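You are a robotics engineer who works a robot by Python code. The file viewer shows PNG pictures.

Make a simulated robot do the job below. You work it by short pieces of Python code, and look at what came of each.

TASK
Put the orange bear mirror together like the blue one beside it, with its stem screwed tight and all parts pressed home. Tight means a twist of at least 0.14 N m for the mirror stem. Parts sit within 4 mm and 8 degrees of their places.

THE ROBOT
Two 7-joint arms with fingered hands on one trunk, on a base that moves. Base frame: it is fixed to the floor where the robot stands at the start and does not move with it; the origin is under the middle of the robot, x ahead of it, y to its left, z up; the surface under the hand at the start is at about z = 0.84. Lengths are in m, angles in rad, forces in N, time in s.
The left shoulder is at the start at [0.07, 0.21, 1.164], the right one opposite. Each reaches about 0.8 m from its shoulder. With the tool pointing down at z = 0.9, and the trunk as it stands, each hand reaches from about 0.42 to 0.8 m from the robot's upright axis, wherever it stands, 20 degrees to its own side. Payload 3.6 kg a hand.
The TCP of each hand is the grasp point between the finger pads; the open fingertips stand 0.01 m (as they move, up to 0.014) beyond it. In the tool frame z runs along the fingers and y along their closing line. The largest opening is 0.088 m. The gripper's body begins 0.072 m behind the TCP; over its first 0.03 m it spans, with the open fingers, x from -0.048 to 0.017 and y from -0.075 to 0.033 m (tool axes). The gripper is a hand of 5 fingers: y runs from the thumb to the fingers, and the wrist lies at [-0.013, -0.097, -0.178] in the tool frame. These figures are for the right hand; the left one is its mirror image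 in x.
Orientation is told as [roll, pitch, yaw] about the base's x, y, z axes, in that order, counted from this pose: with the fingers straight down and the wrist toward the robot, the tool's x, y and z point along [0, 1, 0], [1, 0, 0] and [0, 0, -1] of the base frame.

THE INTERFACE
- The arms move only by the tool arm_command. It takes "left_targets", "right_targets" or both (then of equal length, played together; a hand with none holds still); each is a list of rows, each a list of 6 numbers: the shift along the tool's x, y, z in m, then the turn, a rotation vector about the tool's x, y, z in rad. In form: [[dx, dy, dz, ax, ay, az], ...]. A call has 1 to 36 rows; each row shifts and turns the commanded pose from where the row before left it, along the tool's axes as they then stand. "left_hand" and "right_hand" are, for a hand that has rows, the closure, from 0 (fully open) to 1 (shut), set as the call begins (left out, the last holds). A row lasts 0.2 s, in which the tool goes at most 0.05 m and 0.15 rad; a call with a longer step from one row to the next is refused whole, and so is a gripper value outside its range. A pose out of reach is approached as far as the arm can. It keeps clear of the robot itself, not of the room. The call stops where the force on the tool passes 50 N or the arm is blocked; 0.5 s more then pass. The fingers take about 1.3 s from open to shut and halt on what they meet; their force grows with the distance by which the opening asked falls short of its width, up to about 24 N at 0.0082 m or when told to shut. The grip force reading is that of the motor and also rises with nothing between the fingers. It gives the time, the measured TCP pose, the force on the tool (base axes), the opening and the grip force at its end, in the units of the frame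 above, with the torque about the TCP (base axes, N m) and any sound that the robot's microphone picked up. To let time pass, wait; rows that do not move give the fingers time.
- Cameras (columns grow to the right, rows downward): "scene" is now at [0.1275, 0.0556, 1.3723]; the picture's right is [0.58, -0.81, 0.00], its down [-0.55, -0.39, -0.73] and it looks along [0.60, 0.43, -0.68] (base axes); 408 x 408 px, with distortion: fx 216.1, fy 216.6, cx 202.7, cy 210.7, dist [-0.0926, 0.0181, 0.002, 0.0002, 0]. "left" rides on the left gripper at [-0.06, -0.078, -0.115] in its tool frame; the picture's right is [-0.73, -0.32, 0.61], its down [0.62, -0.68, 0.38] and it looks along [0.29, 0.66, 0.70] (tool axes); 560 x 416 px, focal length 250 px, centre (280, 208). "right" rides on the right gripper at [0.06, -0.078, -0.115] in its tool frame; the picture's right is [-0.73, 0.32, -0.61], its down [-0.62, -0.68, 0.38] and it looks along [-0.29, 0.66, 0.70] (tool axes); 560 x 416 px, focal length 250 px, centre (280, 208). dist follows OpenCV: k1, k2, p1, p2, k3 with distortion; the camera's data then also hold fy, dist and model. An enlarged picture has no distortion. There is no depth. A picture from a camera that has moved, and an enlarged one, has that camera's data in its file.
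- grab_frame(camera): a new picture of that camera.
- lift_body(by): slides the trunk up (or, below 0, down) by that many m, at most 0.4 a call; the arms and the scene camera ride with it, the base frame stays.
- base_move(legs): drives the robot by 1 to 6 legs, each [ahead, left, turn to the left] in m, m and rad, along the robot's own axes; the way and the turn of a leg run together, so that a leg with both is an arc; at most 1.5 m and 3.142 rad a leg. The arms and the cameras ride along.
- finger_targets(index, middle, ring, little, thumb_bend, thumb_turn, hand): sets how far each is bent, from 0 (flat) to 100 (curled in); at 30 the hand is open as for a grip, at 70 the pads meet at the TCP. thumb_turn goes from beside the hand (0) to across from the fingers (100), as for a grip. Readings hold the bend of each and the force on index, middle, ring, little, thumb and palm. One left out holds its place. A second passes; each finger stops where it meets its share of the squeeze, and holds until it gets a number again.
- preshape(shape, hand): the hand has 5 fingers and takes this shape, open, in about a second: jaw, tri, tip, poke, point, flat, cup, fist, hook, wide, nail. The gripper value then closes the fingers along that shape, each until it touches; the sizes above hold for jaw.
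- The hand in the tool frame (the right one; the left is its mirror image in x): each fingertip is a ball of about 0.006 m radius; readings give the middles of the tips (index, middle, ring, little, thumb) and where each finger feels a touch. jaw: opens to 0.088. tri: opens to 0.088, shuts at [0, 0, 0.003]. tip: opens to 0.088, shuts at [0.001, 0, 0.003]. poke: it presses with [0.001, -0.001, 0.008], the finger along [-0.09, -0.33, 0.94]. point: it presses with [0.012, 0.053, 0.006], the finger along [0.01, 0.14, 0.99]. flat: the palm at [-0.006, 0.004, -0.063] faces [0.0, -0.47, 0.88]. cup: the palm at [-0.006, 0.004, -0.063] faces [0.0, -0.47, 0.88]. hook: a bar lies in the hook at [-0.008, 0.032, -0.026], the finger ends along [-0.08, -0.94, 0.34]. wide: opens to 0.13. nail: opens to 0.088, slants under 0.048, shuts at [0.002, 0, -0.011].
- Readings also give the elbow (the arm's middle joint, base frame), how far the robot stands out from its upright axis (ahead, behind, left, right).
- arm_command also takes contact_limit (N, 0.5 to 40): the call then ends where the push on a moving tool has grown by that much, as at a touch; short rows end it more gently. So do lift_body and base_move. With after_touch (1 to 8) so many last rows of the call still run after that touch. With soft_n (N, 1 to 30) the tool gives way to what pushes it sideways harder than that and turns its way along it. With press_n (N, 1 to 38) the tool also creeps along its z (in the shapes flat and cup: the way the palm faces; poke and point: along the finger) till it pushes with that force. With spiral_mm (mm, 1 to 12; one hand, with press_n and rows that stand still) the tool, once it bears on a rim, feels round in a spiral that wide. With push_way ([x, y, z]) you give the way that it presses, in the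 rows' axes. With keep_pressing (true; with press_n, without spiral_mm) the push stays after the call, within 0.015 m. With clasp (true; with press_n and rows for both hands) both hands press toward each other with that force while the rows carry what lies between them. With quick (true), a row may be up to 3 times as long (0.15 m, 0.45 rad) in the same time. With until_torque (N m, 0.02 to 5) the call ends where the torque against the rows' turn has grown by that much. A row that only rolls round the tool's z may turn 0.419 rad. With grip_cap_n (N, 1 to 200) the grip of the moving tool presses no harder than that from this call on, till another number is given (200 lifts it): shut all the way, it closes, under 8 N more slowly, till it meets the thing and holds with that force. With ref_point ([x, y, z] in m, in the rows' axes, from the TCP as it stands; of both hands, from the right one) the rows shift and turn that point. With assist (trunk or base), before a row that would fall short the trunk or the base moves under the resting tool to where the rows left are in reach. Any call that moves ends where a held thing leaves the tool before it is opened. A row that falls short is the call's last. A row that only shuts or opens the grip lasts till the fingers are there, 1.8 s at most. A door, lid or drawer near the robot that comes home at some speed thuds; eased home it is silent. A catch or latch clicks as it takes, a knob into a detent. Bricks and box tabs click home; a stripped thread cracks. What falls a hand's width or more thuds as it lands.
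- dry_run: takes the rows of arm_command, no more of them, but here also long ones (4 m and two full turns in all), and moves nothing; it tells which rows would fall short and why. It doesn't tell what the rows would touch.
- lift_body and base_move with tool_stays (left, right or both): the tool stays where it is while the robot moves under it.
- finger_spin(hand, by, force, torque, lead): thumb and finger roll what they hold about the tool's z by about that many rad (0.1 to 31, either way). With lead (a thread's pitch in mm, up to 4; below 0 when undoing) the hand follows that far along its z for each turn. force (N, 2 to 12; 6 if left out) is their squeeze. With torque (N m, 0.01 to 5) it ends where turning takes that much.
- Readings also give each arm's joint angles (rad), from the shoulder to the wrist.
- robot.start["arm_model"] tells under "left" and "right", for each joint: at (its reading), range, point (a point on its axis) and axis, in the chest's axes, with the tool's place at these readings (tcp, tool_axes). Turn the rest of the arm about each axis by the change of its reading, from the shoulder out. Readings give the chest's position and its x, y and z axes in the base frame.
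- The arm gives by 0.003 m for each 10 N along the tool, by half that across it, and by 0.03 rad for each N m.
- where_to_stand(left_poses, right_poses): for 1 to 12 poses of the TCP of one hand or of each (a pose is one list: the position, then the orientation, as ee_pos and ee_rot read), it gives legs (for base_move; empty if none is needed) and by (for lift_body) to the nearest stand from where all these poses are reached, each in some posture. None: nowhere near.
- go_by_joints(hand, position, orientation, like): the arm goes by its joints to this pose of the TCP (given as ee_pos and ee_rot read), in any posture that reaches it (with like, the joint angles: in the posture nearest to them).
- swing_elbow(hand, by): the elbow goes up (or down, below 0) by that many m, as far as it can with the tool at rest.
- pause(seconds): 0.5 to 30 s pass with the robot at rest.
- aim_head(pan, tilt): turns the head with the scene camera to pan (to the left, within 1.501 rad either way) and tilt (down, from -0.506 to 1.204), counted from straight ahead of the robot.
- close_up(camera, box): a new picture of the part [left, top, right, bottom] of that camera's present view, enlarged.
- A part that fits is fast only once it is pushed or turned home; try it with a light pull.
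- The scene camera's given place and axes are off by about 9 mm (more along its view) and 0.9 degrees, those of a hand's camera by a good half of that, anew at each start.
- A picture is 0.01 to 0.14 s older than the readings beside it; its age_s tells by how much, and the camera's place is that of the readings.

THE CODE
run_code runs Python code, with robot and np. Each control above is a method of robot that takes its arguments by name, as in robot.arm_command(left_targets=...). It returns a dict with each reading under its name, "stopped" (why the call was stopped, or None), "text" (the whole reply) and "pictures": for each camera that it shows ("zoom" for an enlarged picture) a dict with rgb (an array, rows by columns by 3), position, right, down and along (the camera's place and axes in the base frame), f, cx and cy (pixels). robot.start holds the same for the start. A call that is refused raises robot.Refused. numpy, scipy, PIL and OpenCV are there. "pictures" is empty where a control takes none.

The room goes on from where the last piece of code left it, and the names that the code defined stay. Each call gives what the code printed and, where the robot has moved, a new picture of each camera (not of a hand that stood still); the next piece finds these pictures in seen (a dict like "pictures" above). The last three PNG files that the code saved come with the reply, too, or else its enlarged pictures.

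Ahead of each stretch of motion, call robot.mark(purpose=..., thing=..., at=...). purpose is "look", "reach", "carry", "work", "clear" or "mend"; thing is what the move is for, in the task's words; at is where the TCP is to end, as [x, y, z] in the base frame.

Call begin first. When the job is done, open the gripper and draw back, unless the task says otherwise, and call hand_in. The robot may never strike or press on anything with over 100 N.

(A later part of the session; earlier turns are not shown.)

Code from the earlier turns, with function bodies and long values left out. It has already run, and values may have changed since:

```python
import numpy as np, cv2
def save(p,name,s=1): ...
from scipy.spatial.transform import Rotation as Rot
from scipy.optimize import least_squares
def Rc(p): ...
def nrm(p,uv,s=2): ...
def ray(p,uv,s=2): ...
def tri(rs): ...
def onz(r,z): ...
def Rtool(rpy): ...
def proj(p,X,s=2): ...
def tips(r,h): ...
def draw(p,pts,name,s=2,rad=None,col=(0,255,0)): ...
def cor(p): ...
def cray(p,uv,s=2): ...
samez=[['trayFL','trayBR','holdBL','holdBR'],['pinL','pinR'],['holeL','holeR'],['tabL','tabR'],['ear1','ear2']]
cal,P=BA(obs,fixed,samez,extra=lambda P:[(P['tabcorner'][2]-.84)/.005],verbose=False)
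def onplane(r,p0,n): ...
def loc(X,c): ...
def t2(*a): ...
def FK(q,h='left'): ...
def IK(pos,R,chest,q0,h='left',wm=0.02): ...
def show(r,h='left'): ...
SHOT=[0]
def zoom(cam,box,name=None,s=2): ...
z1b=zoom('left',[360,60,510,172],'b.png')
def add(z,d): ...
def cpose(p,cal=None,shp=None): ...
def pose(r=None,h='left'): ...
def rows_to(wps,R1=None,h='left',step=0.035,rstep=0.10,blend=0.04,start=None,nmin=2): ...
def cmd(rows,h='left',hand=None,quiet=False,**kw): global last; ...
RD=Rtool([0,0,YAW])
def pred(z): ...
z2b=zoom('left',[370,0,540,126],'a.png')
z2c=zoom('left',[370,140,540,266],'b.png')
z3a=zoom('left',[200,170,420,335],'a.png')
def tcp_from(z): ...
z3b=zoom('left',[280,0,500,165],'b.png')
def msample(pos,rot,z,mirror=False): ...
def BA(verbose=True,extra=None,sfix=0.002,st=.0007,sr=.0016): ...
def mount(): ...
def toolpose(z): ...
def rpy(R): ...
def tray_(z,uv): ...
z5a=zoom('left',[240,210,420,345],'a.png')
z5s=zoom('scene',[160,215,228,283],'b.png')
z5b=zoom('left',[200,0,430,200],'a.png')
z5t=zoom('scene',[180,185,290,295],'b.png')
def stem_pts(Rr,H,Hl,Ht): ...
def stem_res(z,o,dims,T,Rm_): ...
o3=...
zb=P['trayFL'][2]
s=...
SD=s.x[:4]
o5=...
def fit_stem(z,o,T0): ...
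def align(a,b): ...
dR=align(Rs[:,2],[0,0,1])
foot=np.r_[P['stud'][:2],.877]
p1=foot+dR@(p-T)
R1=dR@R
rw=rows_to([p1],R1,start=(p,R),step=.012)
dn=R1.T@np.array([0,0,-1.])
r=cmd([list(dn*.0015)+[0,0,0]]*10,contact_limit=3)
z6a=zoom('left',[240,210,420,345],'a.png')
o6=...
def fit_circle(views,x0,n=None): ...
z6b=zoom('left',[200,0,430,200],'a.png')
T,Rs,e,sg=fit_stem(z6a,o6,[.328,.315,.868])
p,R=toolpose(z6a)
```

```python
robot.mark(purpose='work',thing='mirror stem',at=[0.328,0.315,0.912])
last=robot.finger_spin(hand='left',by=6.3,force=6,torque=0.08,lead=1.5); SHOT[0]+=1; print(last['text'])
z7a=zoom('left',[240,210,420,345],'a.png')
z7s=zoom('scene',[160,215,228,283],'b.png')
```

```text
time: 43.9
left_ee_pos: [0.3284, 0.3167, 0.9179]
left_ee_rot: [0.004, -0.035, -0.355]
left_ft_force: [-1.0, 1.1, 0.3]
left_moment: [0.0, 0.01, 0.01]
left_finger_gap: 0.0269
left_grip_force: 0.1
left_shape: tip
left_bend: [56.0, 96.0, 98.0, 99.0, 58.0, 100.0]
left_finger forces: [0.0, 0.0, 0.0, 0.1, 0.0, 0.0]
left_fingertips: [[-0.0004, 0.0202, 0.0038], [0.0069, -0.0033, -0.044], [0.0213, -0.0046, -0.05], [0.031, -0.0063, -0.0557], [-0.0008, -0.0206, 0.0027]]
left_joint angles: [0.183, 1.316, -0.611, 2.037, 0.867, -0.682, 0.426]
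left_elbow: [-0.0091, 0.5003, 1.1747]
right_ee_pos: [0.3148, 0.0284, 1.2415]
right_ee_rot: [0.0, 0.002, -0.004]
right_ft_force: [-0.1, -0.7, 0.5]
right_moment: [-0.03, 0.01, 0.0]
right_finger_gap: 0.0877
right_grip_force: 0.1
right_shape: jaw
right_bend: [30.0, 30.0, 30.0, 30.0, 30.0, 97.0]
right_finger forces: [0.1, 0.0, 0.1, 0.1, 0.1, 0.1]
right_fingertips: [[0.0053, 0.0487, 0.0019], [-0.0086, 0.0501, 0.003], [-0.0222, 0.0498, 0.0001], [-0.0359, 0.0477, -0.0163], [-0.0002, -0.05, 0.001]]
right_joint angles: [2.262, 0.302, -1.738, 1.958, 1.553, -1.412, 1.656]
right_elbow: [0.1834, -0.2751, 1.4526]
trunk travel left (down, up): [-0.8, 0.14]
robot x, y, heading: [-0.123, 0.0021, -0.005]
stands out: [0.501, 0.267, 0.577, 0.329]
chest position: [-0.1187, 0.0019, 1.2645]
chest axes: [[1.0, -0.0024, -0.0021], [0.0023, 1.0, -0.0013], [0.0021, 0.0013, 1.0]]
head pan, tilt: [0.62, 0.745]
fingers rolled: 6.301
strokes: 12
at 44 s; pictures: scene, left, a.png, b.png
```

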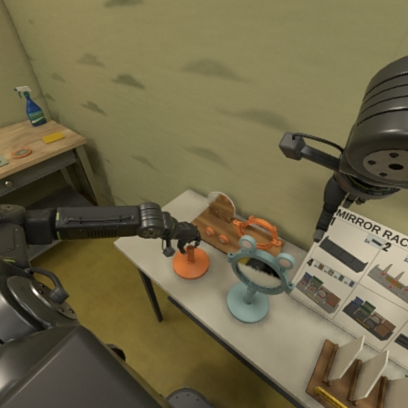

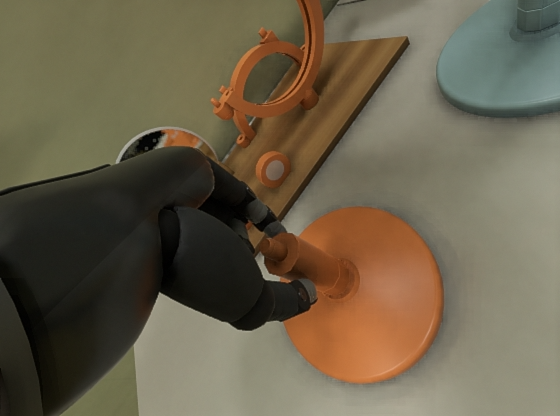

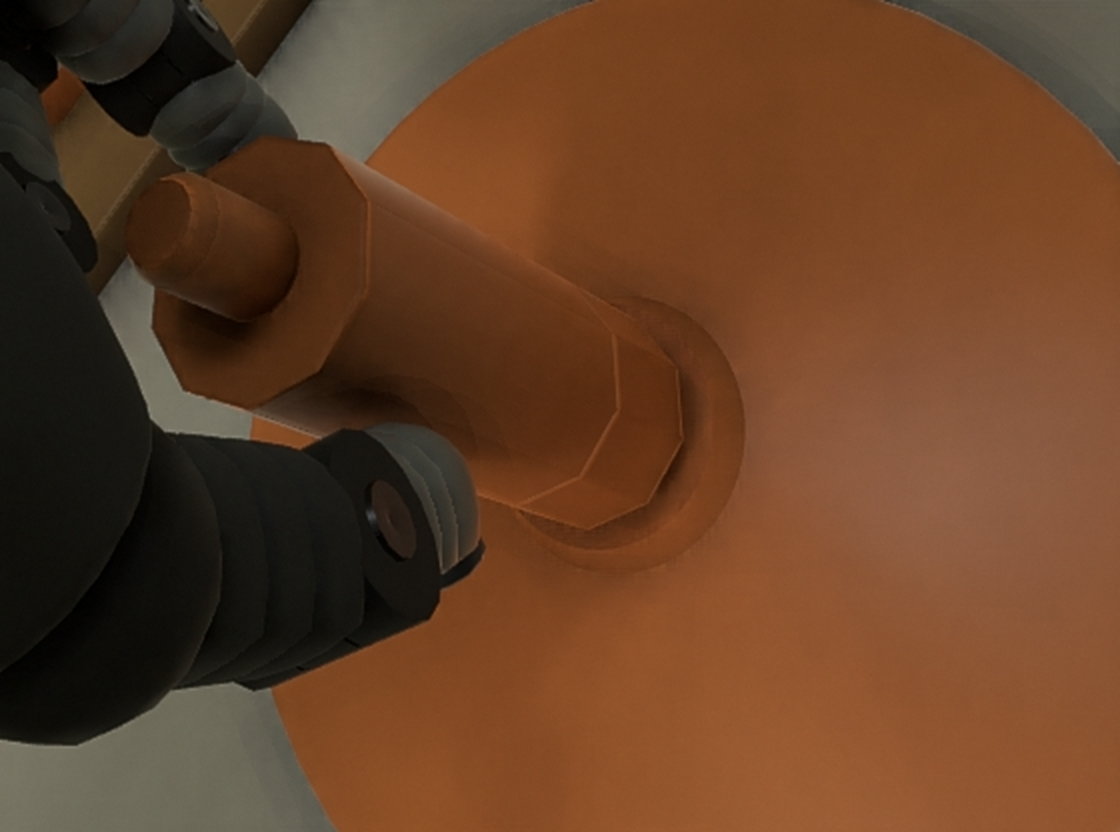

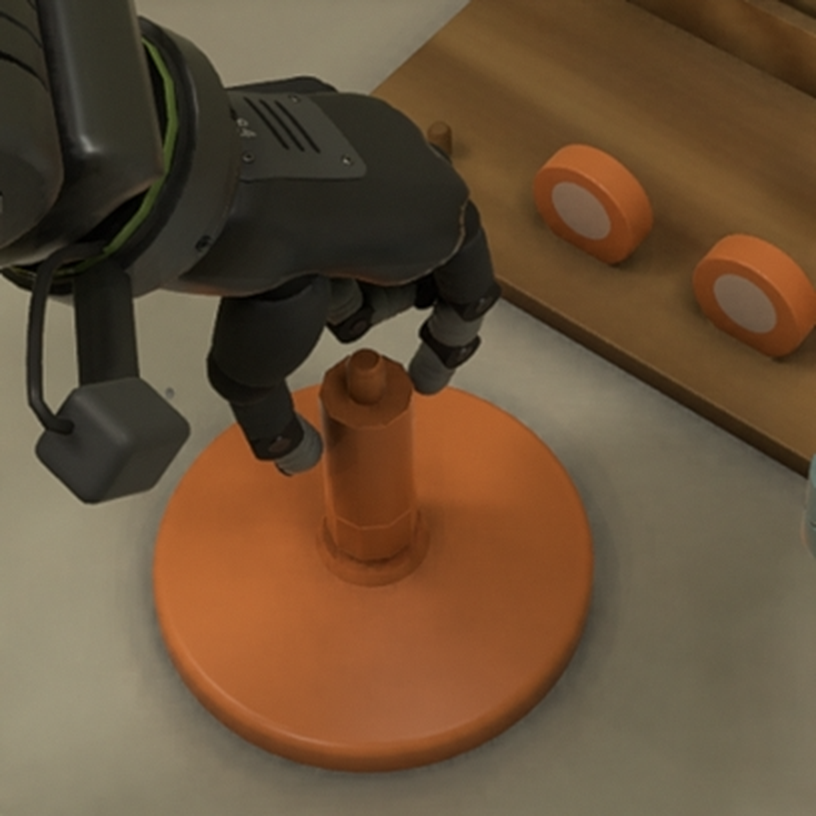

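```python
last=robot.finger_spin(hand='left',by=15.5,force=6,torque=0.08,lead=1.4); SHOT[0]+=1; show(last); print(last['text'].split('head pan')[1])
z8a=zoom('left',[240,210,420,345],'a.png')
z8s=zoom('scene',[160,215,228,283],'b.png')
```

```text
t 100.4 stop the twist at the wrist rose to the torque asked for | pos [0.3295 0.317  0.915 ] rot [0.021, -0.02, -0.876] F [0.8, 0.5, -0.5] M [0.05, -0.01, 0.0] gap 0.0292 grip 0.0 elbow [0.0069, 0.499, 1.1734]
, tilt: [0.62, 0.745]
fingers rolled: 12.95
strokes: 21
stopped: the twist at the wrist rose to the torque asked for
at 100 s; pictures: scene, left, a.png, b.png
```

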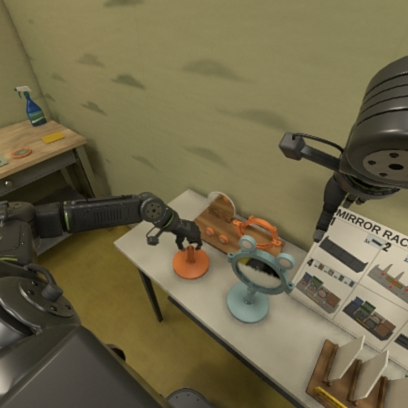

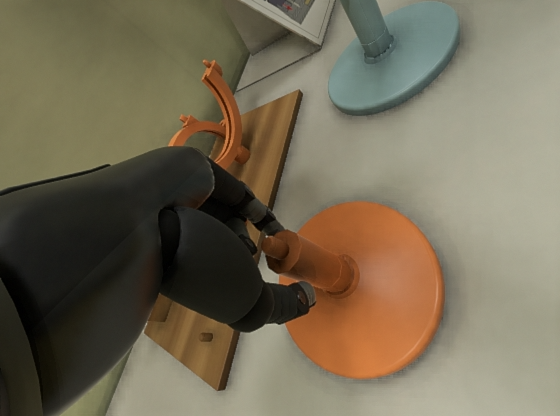

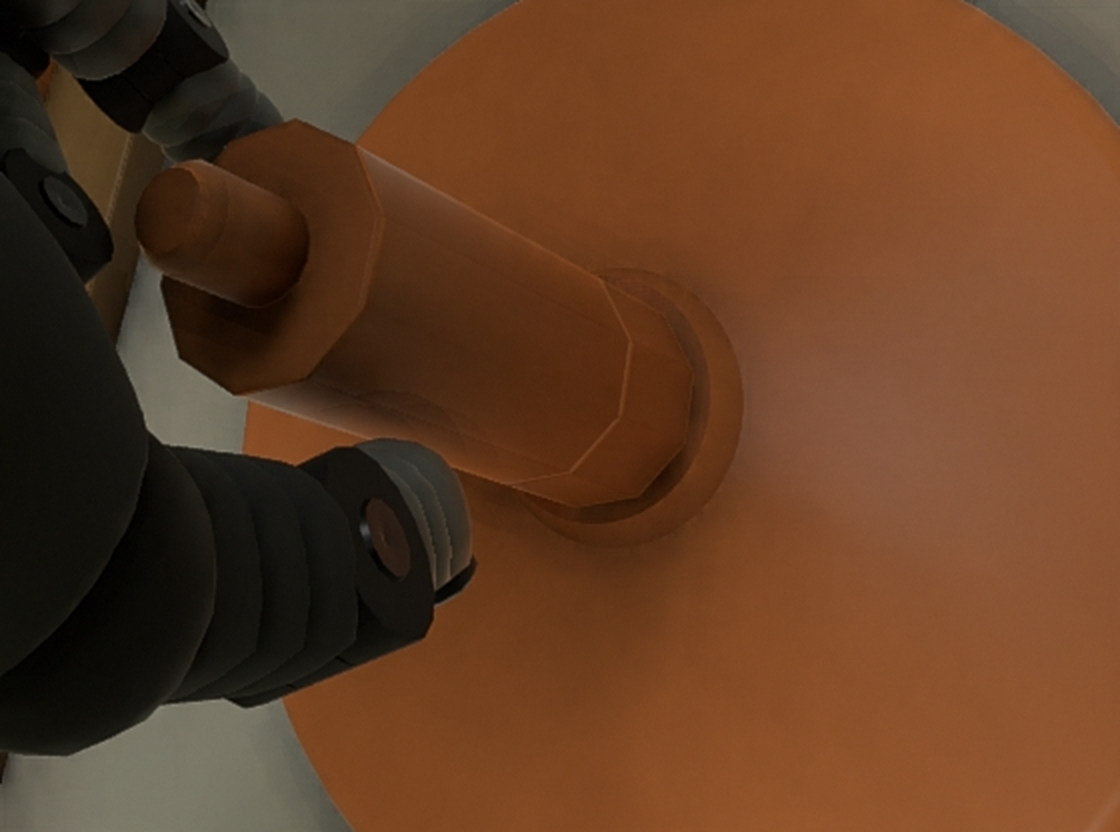

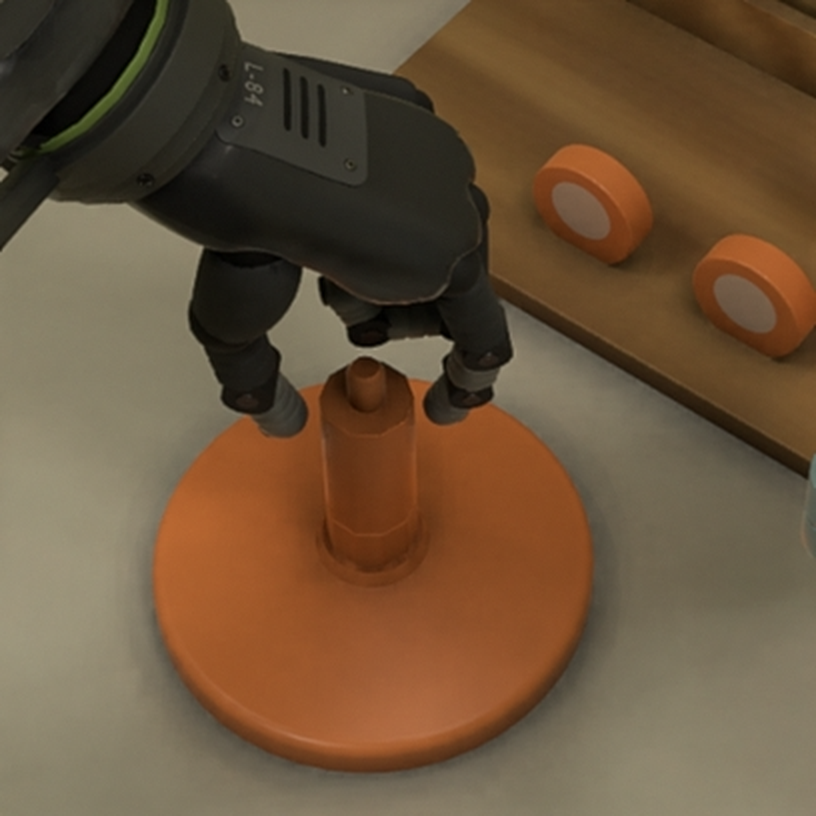

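```python
o8={'top':[(296,120),(357,146),(382,221),(363,307),(307,378),(236,393),(179,357),(161,283)],'line':[(601,278),(631,342),(620,417),(571,472)],'bot':[(665,316),(692,373),(685,443),(640,496),(577,507)],'tip':[(169,203)]}
T,Rs,e,sg=fit_stem(z8a,o8,[.328,.315,.863]); print('foot',T,'axis',Rs[:,2],e,'vertex az',np.degrees(np.arctan2(Rs[1,0],Rs[0,0])))
p,R=toolpose(z8a); print(p,rpy(R),'foot in tool',R.T@(T-p),'top in tool',R.T@(T+Rs[:,2]*.048-p))
# collar top ring in the same picture, about the stem's own axis
ring=[(655,290),(692,328),(710,390),(697,450),(660,500),(610,523),(560,518)]
def f(x): return [(np.hypot(*(onz(cray(z8a,uv),x[0])[:2]-T[:2]))-.0142)*1000 for uv in ring]
s=least_squares(f,[.862],x_scale=.001); print('collar z',s.x,s.fun)
z8b=zoom('left',[305,240,385,300],'a.png')
z8c=zoom('scene',[175,245,209,279],'b.png')
z8d=zoom('left',[340,15,420,75],'c.png')
```

```text
foot [0.3283 0.3134 0.8611] axis [ 0.0118 -0.0024  0.9999] 2.0399859795794666 vertex az 17.502892238455686
[0.3297 0.3162 0.9142] [ 0.019  -0.0206 -0.8759] foot in tool [-0.0039  0.0001  0.053 ] top in tool [-0.0026  0.0016  0.0051]
collar z [0.8615] [-0.3476 -0.1472  0.075  -0.0078  0.0615 -0.0129 -0.2353]
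at 100 s; pictures: a.png, b.png, c.png
```

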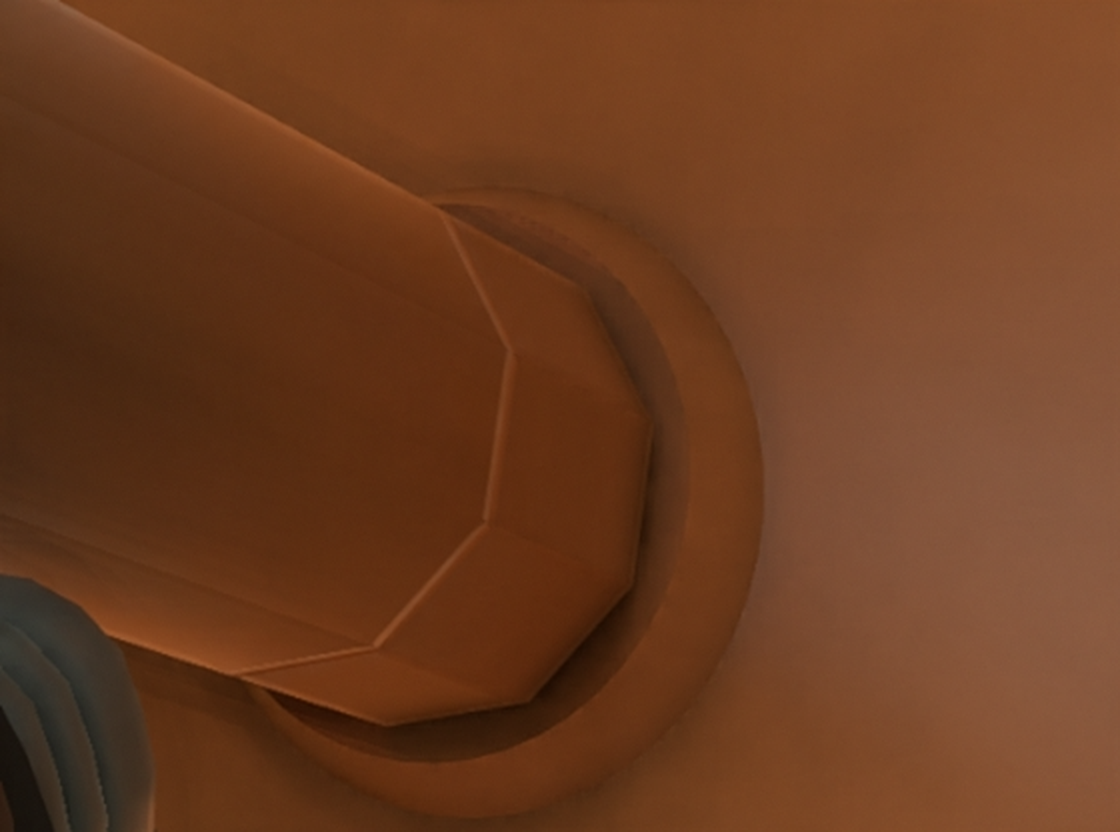

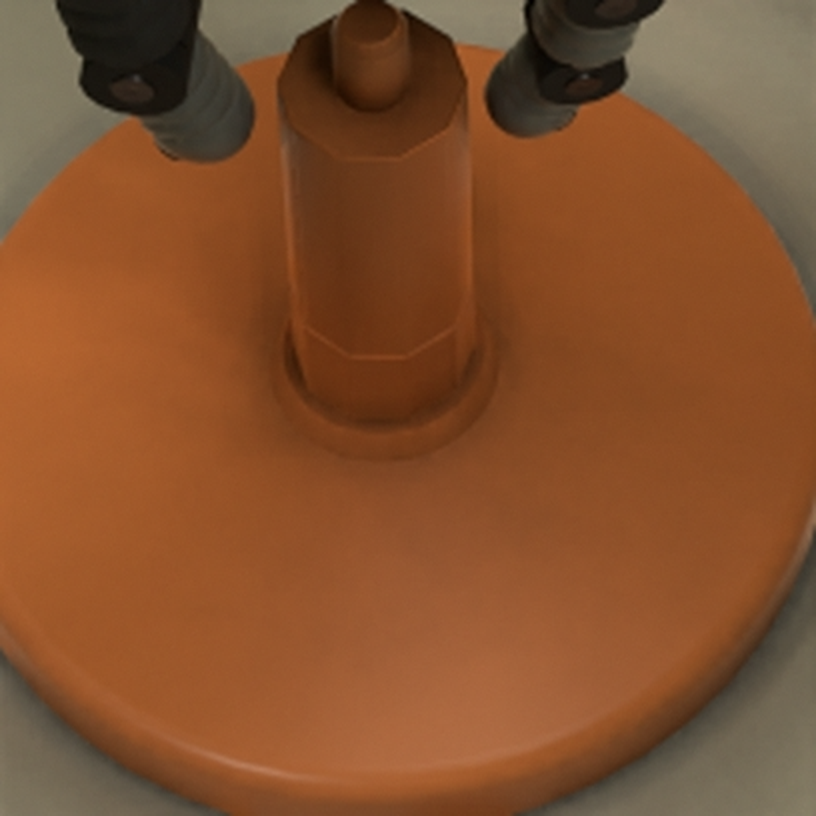

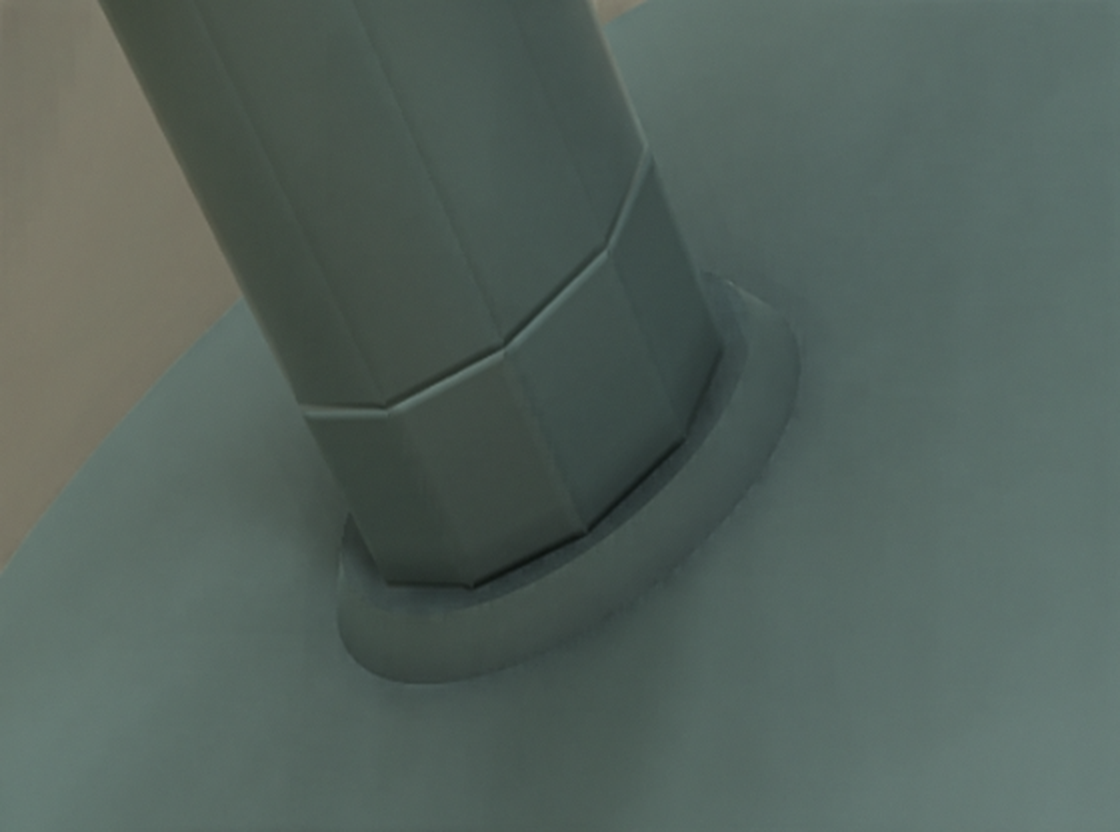

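```python
robot.mark(purpose='work',thing='mirror stem',at=[0.328,0.315,0.910])
ax=T+Rs[:,2]*.048
R1=Rtool([0,0,-0.01]); r=cmd(rows_to([[ax[0],ax[1],.9105]],R1,start=(p,R),rstep=.14),hand=0.55)
z9a=zoom('left',[240,210,420,345],'a.png')
r=cmd([[0]*6],hand=1.0,grip_cap_n=200); print(r['left_fingertips'],r['left_touch'],r['left_finger forces'],r.get('left_mean force'))
z9b=zoom('left',[240,210,420,345],'b.png')
g=robot.grab_frame(camera='left'); print(g.keys()); print(g['text'][:600])
```

```text
t 102.8 stop None | pos [0.3287 0.3149 0.9122] rot [0.0, 0.0, -0.009] F [0.7, 0.6, 0.3] M [0.01, 0.0, -0.02] gap 0.0379 grip 0.1 elbow [-0.0035, 0.4916, 1.1491]
t 104.7 stop None | pos [0.3288 0.3146 0.9119] rot [0.0, 0.0, -0.009] F [0.7, 0.4, 0.6] M [0.01, 0.04, 0.0] gap 0.0175 grip 10.7 elbow [-0.0035, 0.4916, 1.1491]
[[0.0, 0.0131, 0.0034], [0.0072, -0.0032, -0.0461], [0.0216, -0.0062, -0.0511], [0.0303, -0.0075, -0.0558], [0.0009, -0.0179, 0.0027]] [[-0.0006, 0.0098, 0.0032], None, None, None, [-0.0003, -0.0152, 0.0015]] [11.7, 0.0, 0.0, 0.0, 11.9, 0.1] [0.36, 0.45, 0.37]
dict_keys(['stopped', 'text', 'taken', 'pictures'])
taken
at 105 s; pictures: scene, left, a.png, b.png
```

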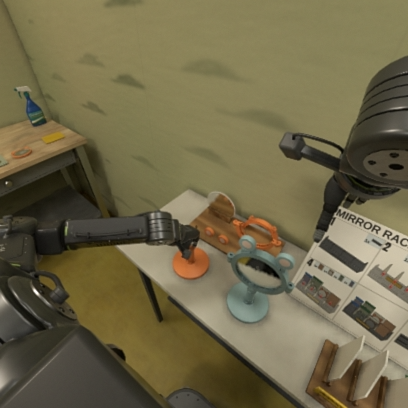

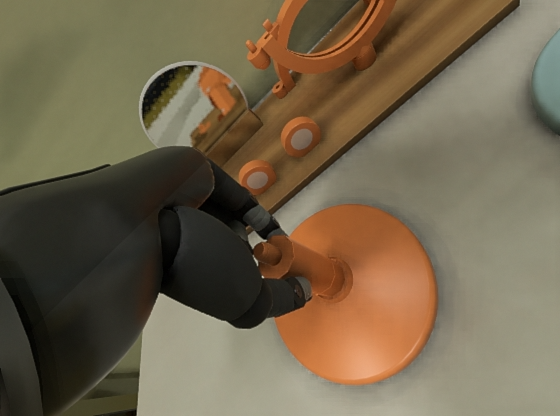

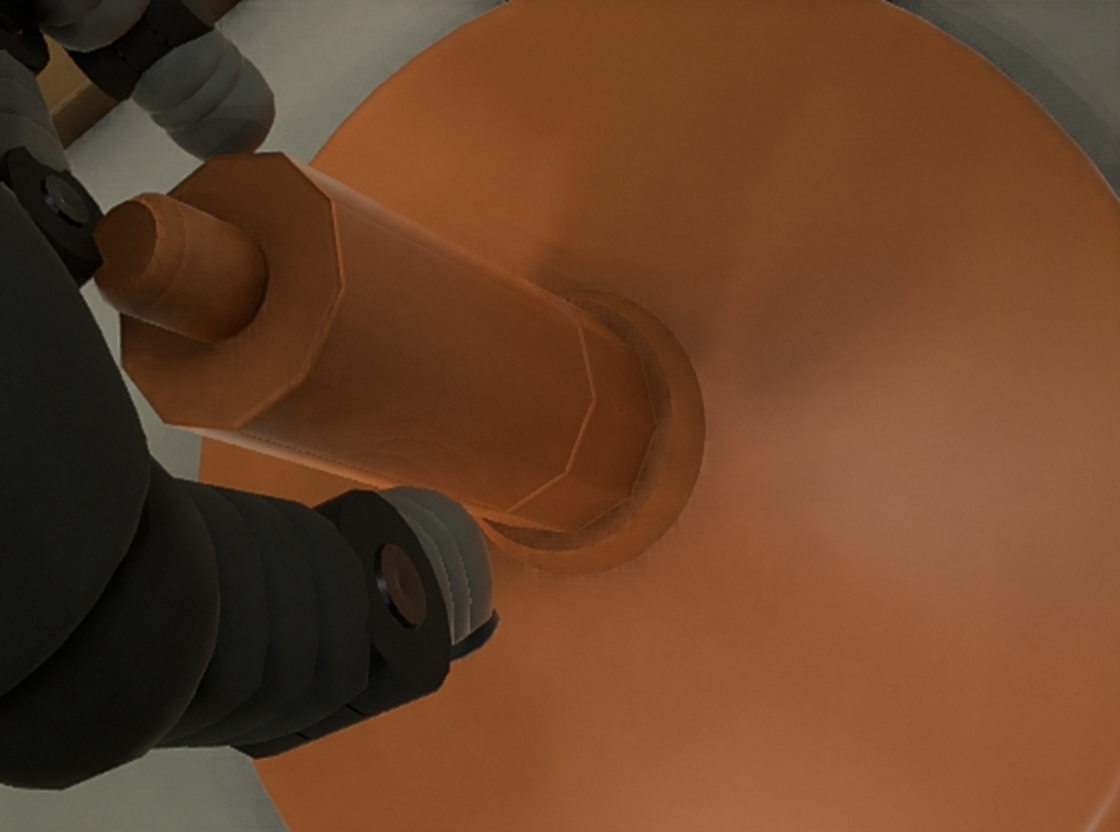

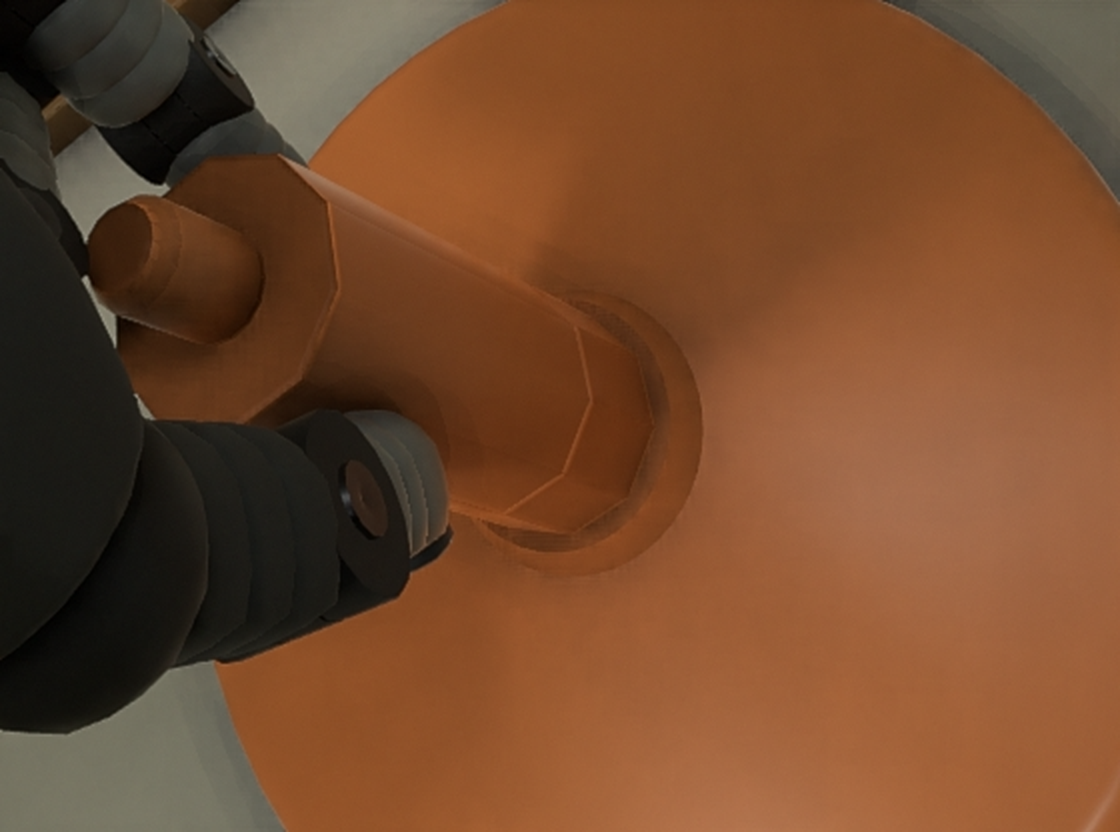

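```python
r=cmd([[0,0,0,0,0,.03]]*32,press_n=7,until_torque=0.19,ref_point=[0.0003,-0.002,0]); print(r['text'])
z10a=zoom('left',[240,210,420,345],'a.png')
z10s=zoom('scene',[160,215,228,283],'b.png')
```

```text
t 109.2 stop stopped in row 14 (left hand): the torque grew by the amount asked; the commanded pose is now the measured one | pos [0.329  0.3158 0.9102] rot [0.003, -0.003, -0.384] F [-0.4, -0.8, 1.7] M [-0.02, -0.01, 0.19] gap 0.0168 grip 24.2 elbow [-0.0018, 0.5054, 1.1719]
time: 109.2
left_ee_pos: [0.329, 0.3158, 0.9102]
left_ee_rot: [0.003, -0.003, -0.384]
left_ft_force: [-0.4, -0.8, 1.7]
left_moment: [-0.02, -0.01, 0.19]
left_finger_gap: 0.0168
left_grip_force: 24.2
left_shape: tip
left_bend: [63.0, 100.0, 100.0, 100.0, 58.0, 100.0]
left_finger forces: [23.5, 0.1, 0.0, 0.0, 24.8, 0.0]
left_fingertips: [[0.0, 0.0131, 0.0034], [0.0068, -0.0016, -0.0488], [0.0202, -0.0029, -0.0549], [0.0309, -0.0041, -0.0595], [-0.0019, -0.017, 0.0018]]
left_touch: [[-0.0011, 0.0113, 0.0029], -, -, -, [-0.0022, -0.0147, 0.0014]]
left_joint angles: [0.253, 1.297, -0.677, 2.0, 0.927, -0.698, 0.349]
left_elbow: [-0.0018, 0.5054, 1.1719]
right_ee_pos: [0.3151, 0.0283, 1.2414]
right_ee_rot: [0.0, 0.002, -0.004]
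right_ft_force: [0.8, 0.6, 0.1]
right_moment: [0.04, -0.01, 0.01]
right_finger_gap: 0.0877
right_grip_force: 0.1
right_shape: jaw
right_bend: [30.0, 30.0, 30.0, 30.0, 30.0, 97.0]
right_finger forces: [0.0, 0.0, 0.0, 0.1, 0.0, 0.0]
right_fingertips: [[0.0053, 0.0487, 0.0019], [-0.0086, 0.0501, 0.003], [-0.0222, 0.0498, 0.0001], [-0.0359, 0.0477, -0.0163], [-0.0002, -0.05, 0.001]]
right_joint angles: [2.262, 0.302, -1.738, 1.957, 1.553, -1.412, 1.655]
right_elbow: [0.1834, -0.2779, 1.4511]
left joints allow a turn about the tool's z of: [3.142, -0.873]
trunk travel left (down, up): [-0.8, 0.14]
robot x, y, heading: [-0.123, 0.0021, -0.005]
stands out: [0.501, 0.267, 0.575, 0.329]
chest position: [-0.1189, 0.0017, 1.2643]
chest axes: [[1.0, -0.0025, -0.002], [0.0025, 1.0, -0.0012], [0.002, 0.0012, 1.0]]
head pan, tilt: [0.62, 0.745]
stopped in row 14 (left hand): the torque grew by the amount asked; the commanded pose is now the measured one
at 109 s; pictures: scene, left, a.png, b.png
```

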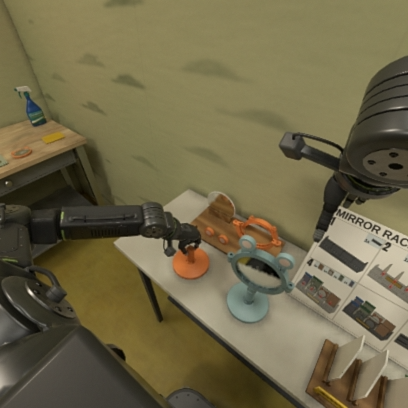

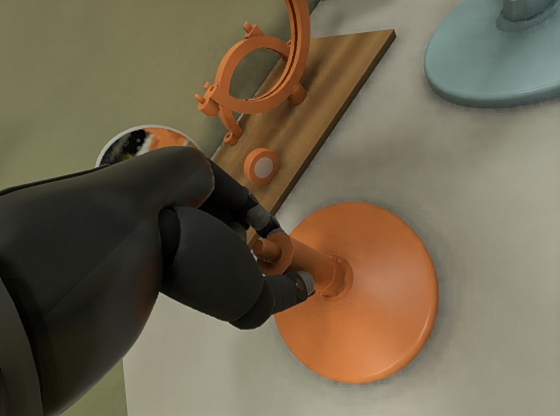

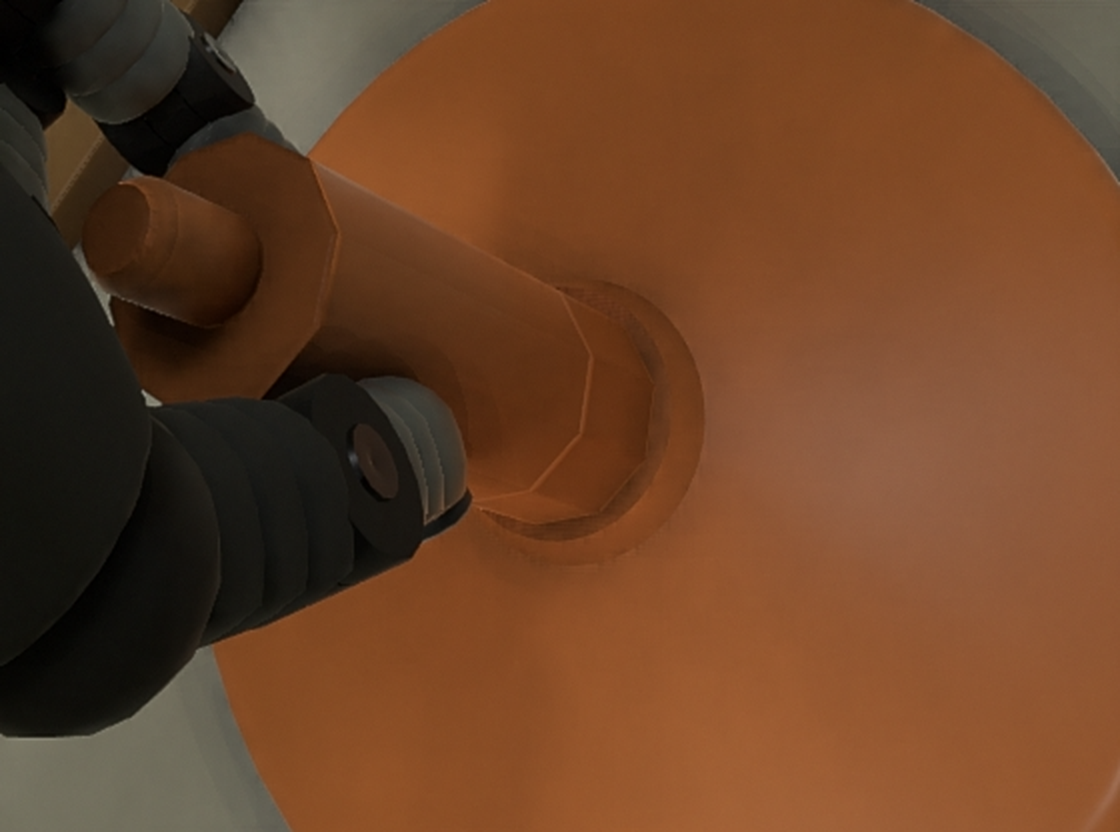

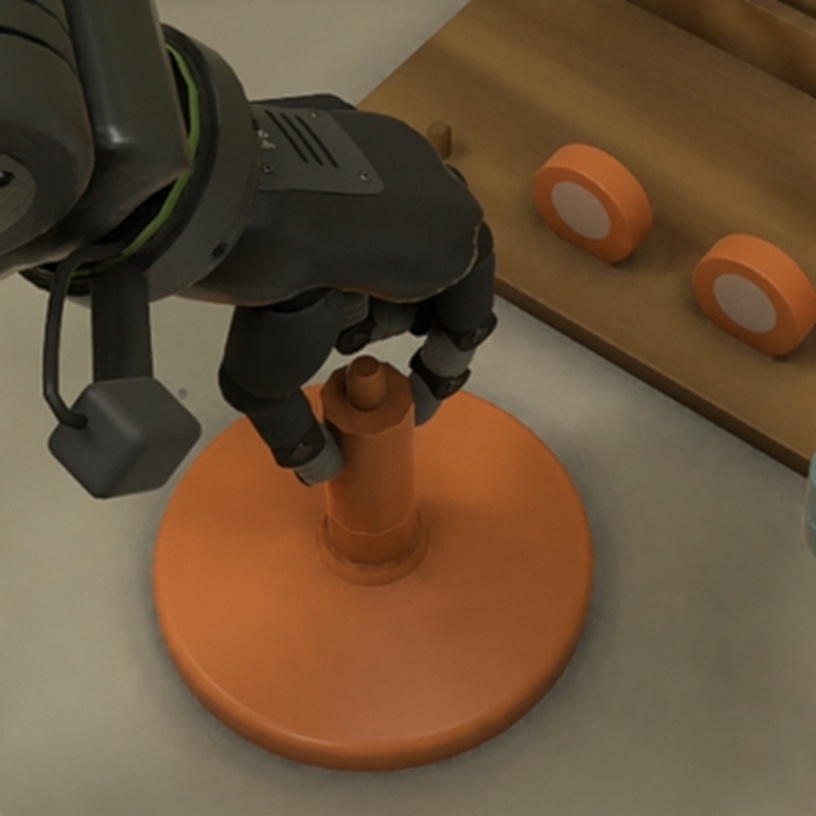

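```python
Ms=[]
for i in range(3):
    last=robot.pause(seconds=0.5); Ms.append(last['left_moment']); print(last['left_moment'],last['left_ft_force'],last['left_ee_rot'])
print(np.mean(Ms,0))
o10={'top':[(248,133),(312,160),(339,235),(320,323),(266,395),(111,299)],'line':[(563,293),(591,357),(582,432),(532,489)],'bot':[(653,386),(646,458),(600,511),(540,523)],'tip':[(117,223)]}
T,Rs,e,sg=fit_stem(z10a,o10,[.328,.315,.863]); print('foot',T,'axis',Rs[:,2],e,'vertex az',np.degrees(np.arctan2(Rs[1,0],Rs[0,0])))
```

```text
[-0.02, 0.02, 0.2] [-1.7, -1.9, 0.5] [0.003, -0.003, -0.384]
[-0.03, -0.02, 0.19] [-0.3, -2.0, 0.0] [0.003, -0.003, -0.384]
[-0.01, -0.03, 0.24] [-0.7, -1.0, 1.1] [0.003, -0.003, -0.384]
[-0.02 -0.01  0.21]
foot [0.3283 0.3148 0.8605] axis [0.0149 0.0024 0.9999] 2.169913358487457 vertex az 10.874447709668248
at 111 s; pictures: scene
```

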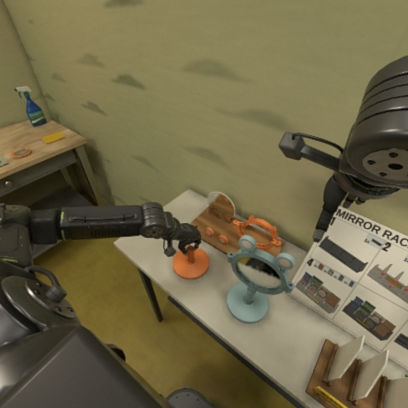

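```python
def projN(z,X,s=2):
    o,R=cpose(z); c=(np.array(X)-o)@R; n=c[:,:2]/c[:,2:]
    return (n*np.array([z['f'],z.get('fy',z['f'])])+np.array([z['cx'],z['cy']])+.5)*s-.5
def polyd(U,pts,closed=True):
    A=U; B=np.roll(U,-1,0)
    if not closed: A,B=A[:-1],B[:-1]
    D=B-A; out=[]
    for q in np.array(pts,float):
        t=np.clip(((q-A)*D).sum(1)/np.maximum((D*D).sum(1),1e-12),0,1); E=q-A-t[:,None]*D; d=np.hypot(*E.T); i=d.argmin()
        out.append(d[i]*np.sign(D[i,0]*E[i,1]-D[i,1]*E[i,0]))
    return np.array(out)
from scipy.spatial import ConvexHull
def hull(U): return U[ConvexHull(U).vertices]
aa=np.linspace(0,2*np.pi,180,endpoint=False)
def ear_model(Rr,zc,t,b=.0007):
    L=[]
    for x,rr in ((-t/2,Rr-b),(-t/2+b,Rr),(t/2-b,Rr),(t/2,Rr-b)): L.append(np.c_[np.full(180,x),rr*np.cos(aa),np.maximum(0,zc+rr*np.sin(aa))])
    return np.vstack(L)
def pink_model(rp,zp,t): return np.c_[np.full(180,-t/2-.0002),rp*np.cos(aa),zp+rp*np.sin(aa)]
sil2=[(z2c,[(596,400),(610,355),(680,280),(760,205),(840,152),(910,132),(940,140),(1040,197),(1057,225),(1040,275),(980,345),(900,403),(760,485),(715,496),(690,488),(605,422)],[(762,420),(778,436),(860,398),(950,325),(982,275),(965,262),(880,293),(800,362)]),
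(z3b,[(795,433),(750,457),(700,515),(660,590),(640,670),(645,715),(665,738),(745,766),(790,748),(850,665),(900,595),(920,515),(912,460),(890,441)],[(862,504),(882,540),(860,622),(790,694),(766,660),(790,572)]),
(z5b,[(455,685),(420,698),(395,730),(388,765),(400,800),(440,824),(470,818),(500,790),(520,750),(515,720),(490,694)],[(473,722),(496,750),(480,785),(452,798),(430,770),(443,737)])]
zb=P['trayFL'][2]
def f(x):
    Rm_=Rot.from_euler('z',x[2]).as_matrix(); T=np.array([x[0],x[1],zb]); r=[]
    for z,sl,pk in sil2:
        r+=list(polyd(hull(projN(z,T+ear_model(*x[3:6])@Rm_.T)),sl))+list(polyd(projN(z,T+pink_model(x[6],x[7],x[5])@Rm_.T),pk))
    return np.array(r)
s=least_squares(f,[.457,.2706,-.026,.019,.017,.012,.011,.019],x_scale=[.001,.001,.02]+[.001]*5); print(s.x,np.std(s.fun)); ED=s.x[3:].copy(); E2=np.r_[s.x[:2],zb]
print(P['ear1'],P['ear2'])
tabpts={'tip outer':(283,157),'tip inner':(346,101),'base front outer':(312,226),'base front inner':(370,172),'base back outer':(295,222)}
for k,uv in tabpts.items():
    zz=P['tabL'][2] if k.startswith('tip') else P['padLof'][2]; print(k,loc(onz(cray(z2b,uv),zz),P['tabL']))
print(loc(P['padLof'],P['tabL']),loc(P['padLob'],P['tabL']),loc(onz(cray(z2b,(437,151)),P['padLof'][2]),P['tabL']))
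```

```text
[ 0.4572  0.2704 -0.0212  0.019   0.0159  0.0111  0.0108  0.0181] 2.867092730035217
[0.4524 0.3304 0.8685] [0.4512 0.2706 0.8685]
tip outer [0.0007 0.0039 0.9221]
tip inner [ 0.0003 -0.0039  0.9221]
base front outer [-0.0003  0.0032  0.9127]
base front inner [-0.0002 -0.0044  0.9127]
base back outer [0.0025 0.0034 0.9127]
[-0.0055  0.0089  0.9127] [0.0061 0.0087 0.9126] [-0.0057 -0.0087  0.9127]
at 111 s; pictures: none, as the robot has not moved
```

```python
E1=E2+(P['ear1']-P['ear2'])*[1,1,0]
p,R=toolpose(z10a)
robot.mark(purpose='clear',thing='mirror stem',at=[0.329,0.315,0.96])
r=cmd([[0]*6],hand=0.55,quiet=True)
robot.mark(purpose='reach',thing='ear',at=[float(E1[0]),float(E1[1]),0.872])
r=cmd(rows_to([[p[0],p[1],.975],[E1[0],E1[1],.975],[E1[0],E1[1],.925]],RD,start=(p,R),step=.03,blend=.035))
last=robot.preshape(shape='tri',hand='left'); SHOT[0]+=1; show(last); print(last['left_fingertips'],last['left_bend'])
z11a=zoom('left',[250,140,450,290],'a.png'); pred(z11a)
z11b=zoom('left',[300,0,500,150],'b.png'); pred(z11b)
```

```text
t 115.4 stop None | pos [0.4575 0.3307 0.9266] rot [0.0, 0.002, -0.028] F [-0.3, -0.3, 1.2] M [-0.03, 0.01, 0.03] gap 0.0395 grip 0.0 elbow [0.082, 0.4392, 1.106]
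t 116.3 stop None | pos [0.4573 0.331  0.9266] rot [0.002, 0.001, -0.027] F [-1.4, -0.4, -1.8] M [0.01, 0.0, -0.01] gap 0.0855 grip 0.0 elbow [0.082, 0.4392, 1.106]
[[-0.0078, 0.0491, 0.0034], [0.0081, 0.0451, 0.0035], [0.0209, -0.006, -0.0465], [0.0301, -0.0072, -0.0515], [0.0002, -0.0498, 0.0005]] [31.0, 34.0, 95.0, 96.0, 33.0, 97.0]
{'holdBL': [6, 561], 'holdBR': [391, 232], 'ear1': [479, 799], 'ear2': [889, 517], 'footLo': [586, 3], 'holdTR': [308, 156]}
{'holdBR': [113, 1009], 'pinL': [258, 552], 'holeL': [226, 740], 'tabL': [221, 304], 'footLo': [308, 780], 'footLi': [364, 731], 'padLof': [220, 421], 'padLob': [183, 394], 'holdTR': [31, 933], 'lowLif': [504, 510], 'lowLib': [394, 443]}
at 116 s; pictures: scene, left, a.png, b.png
```

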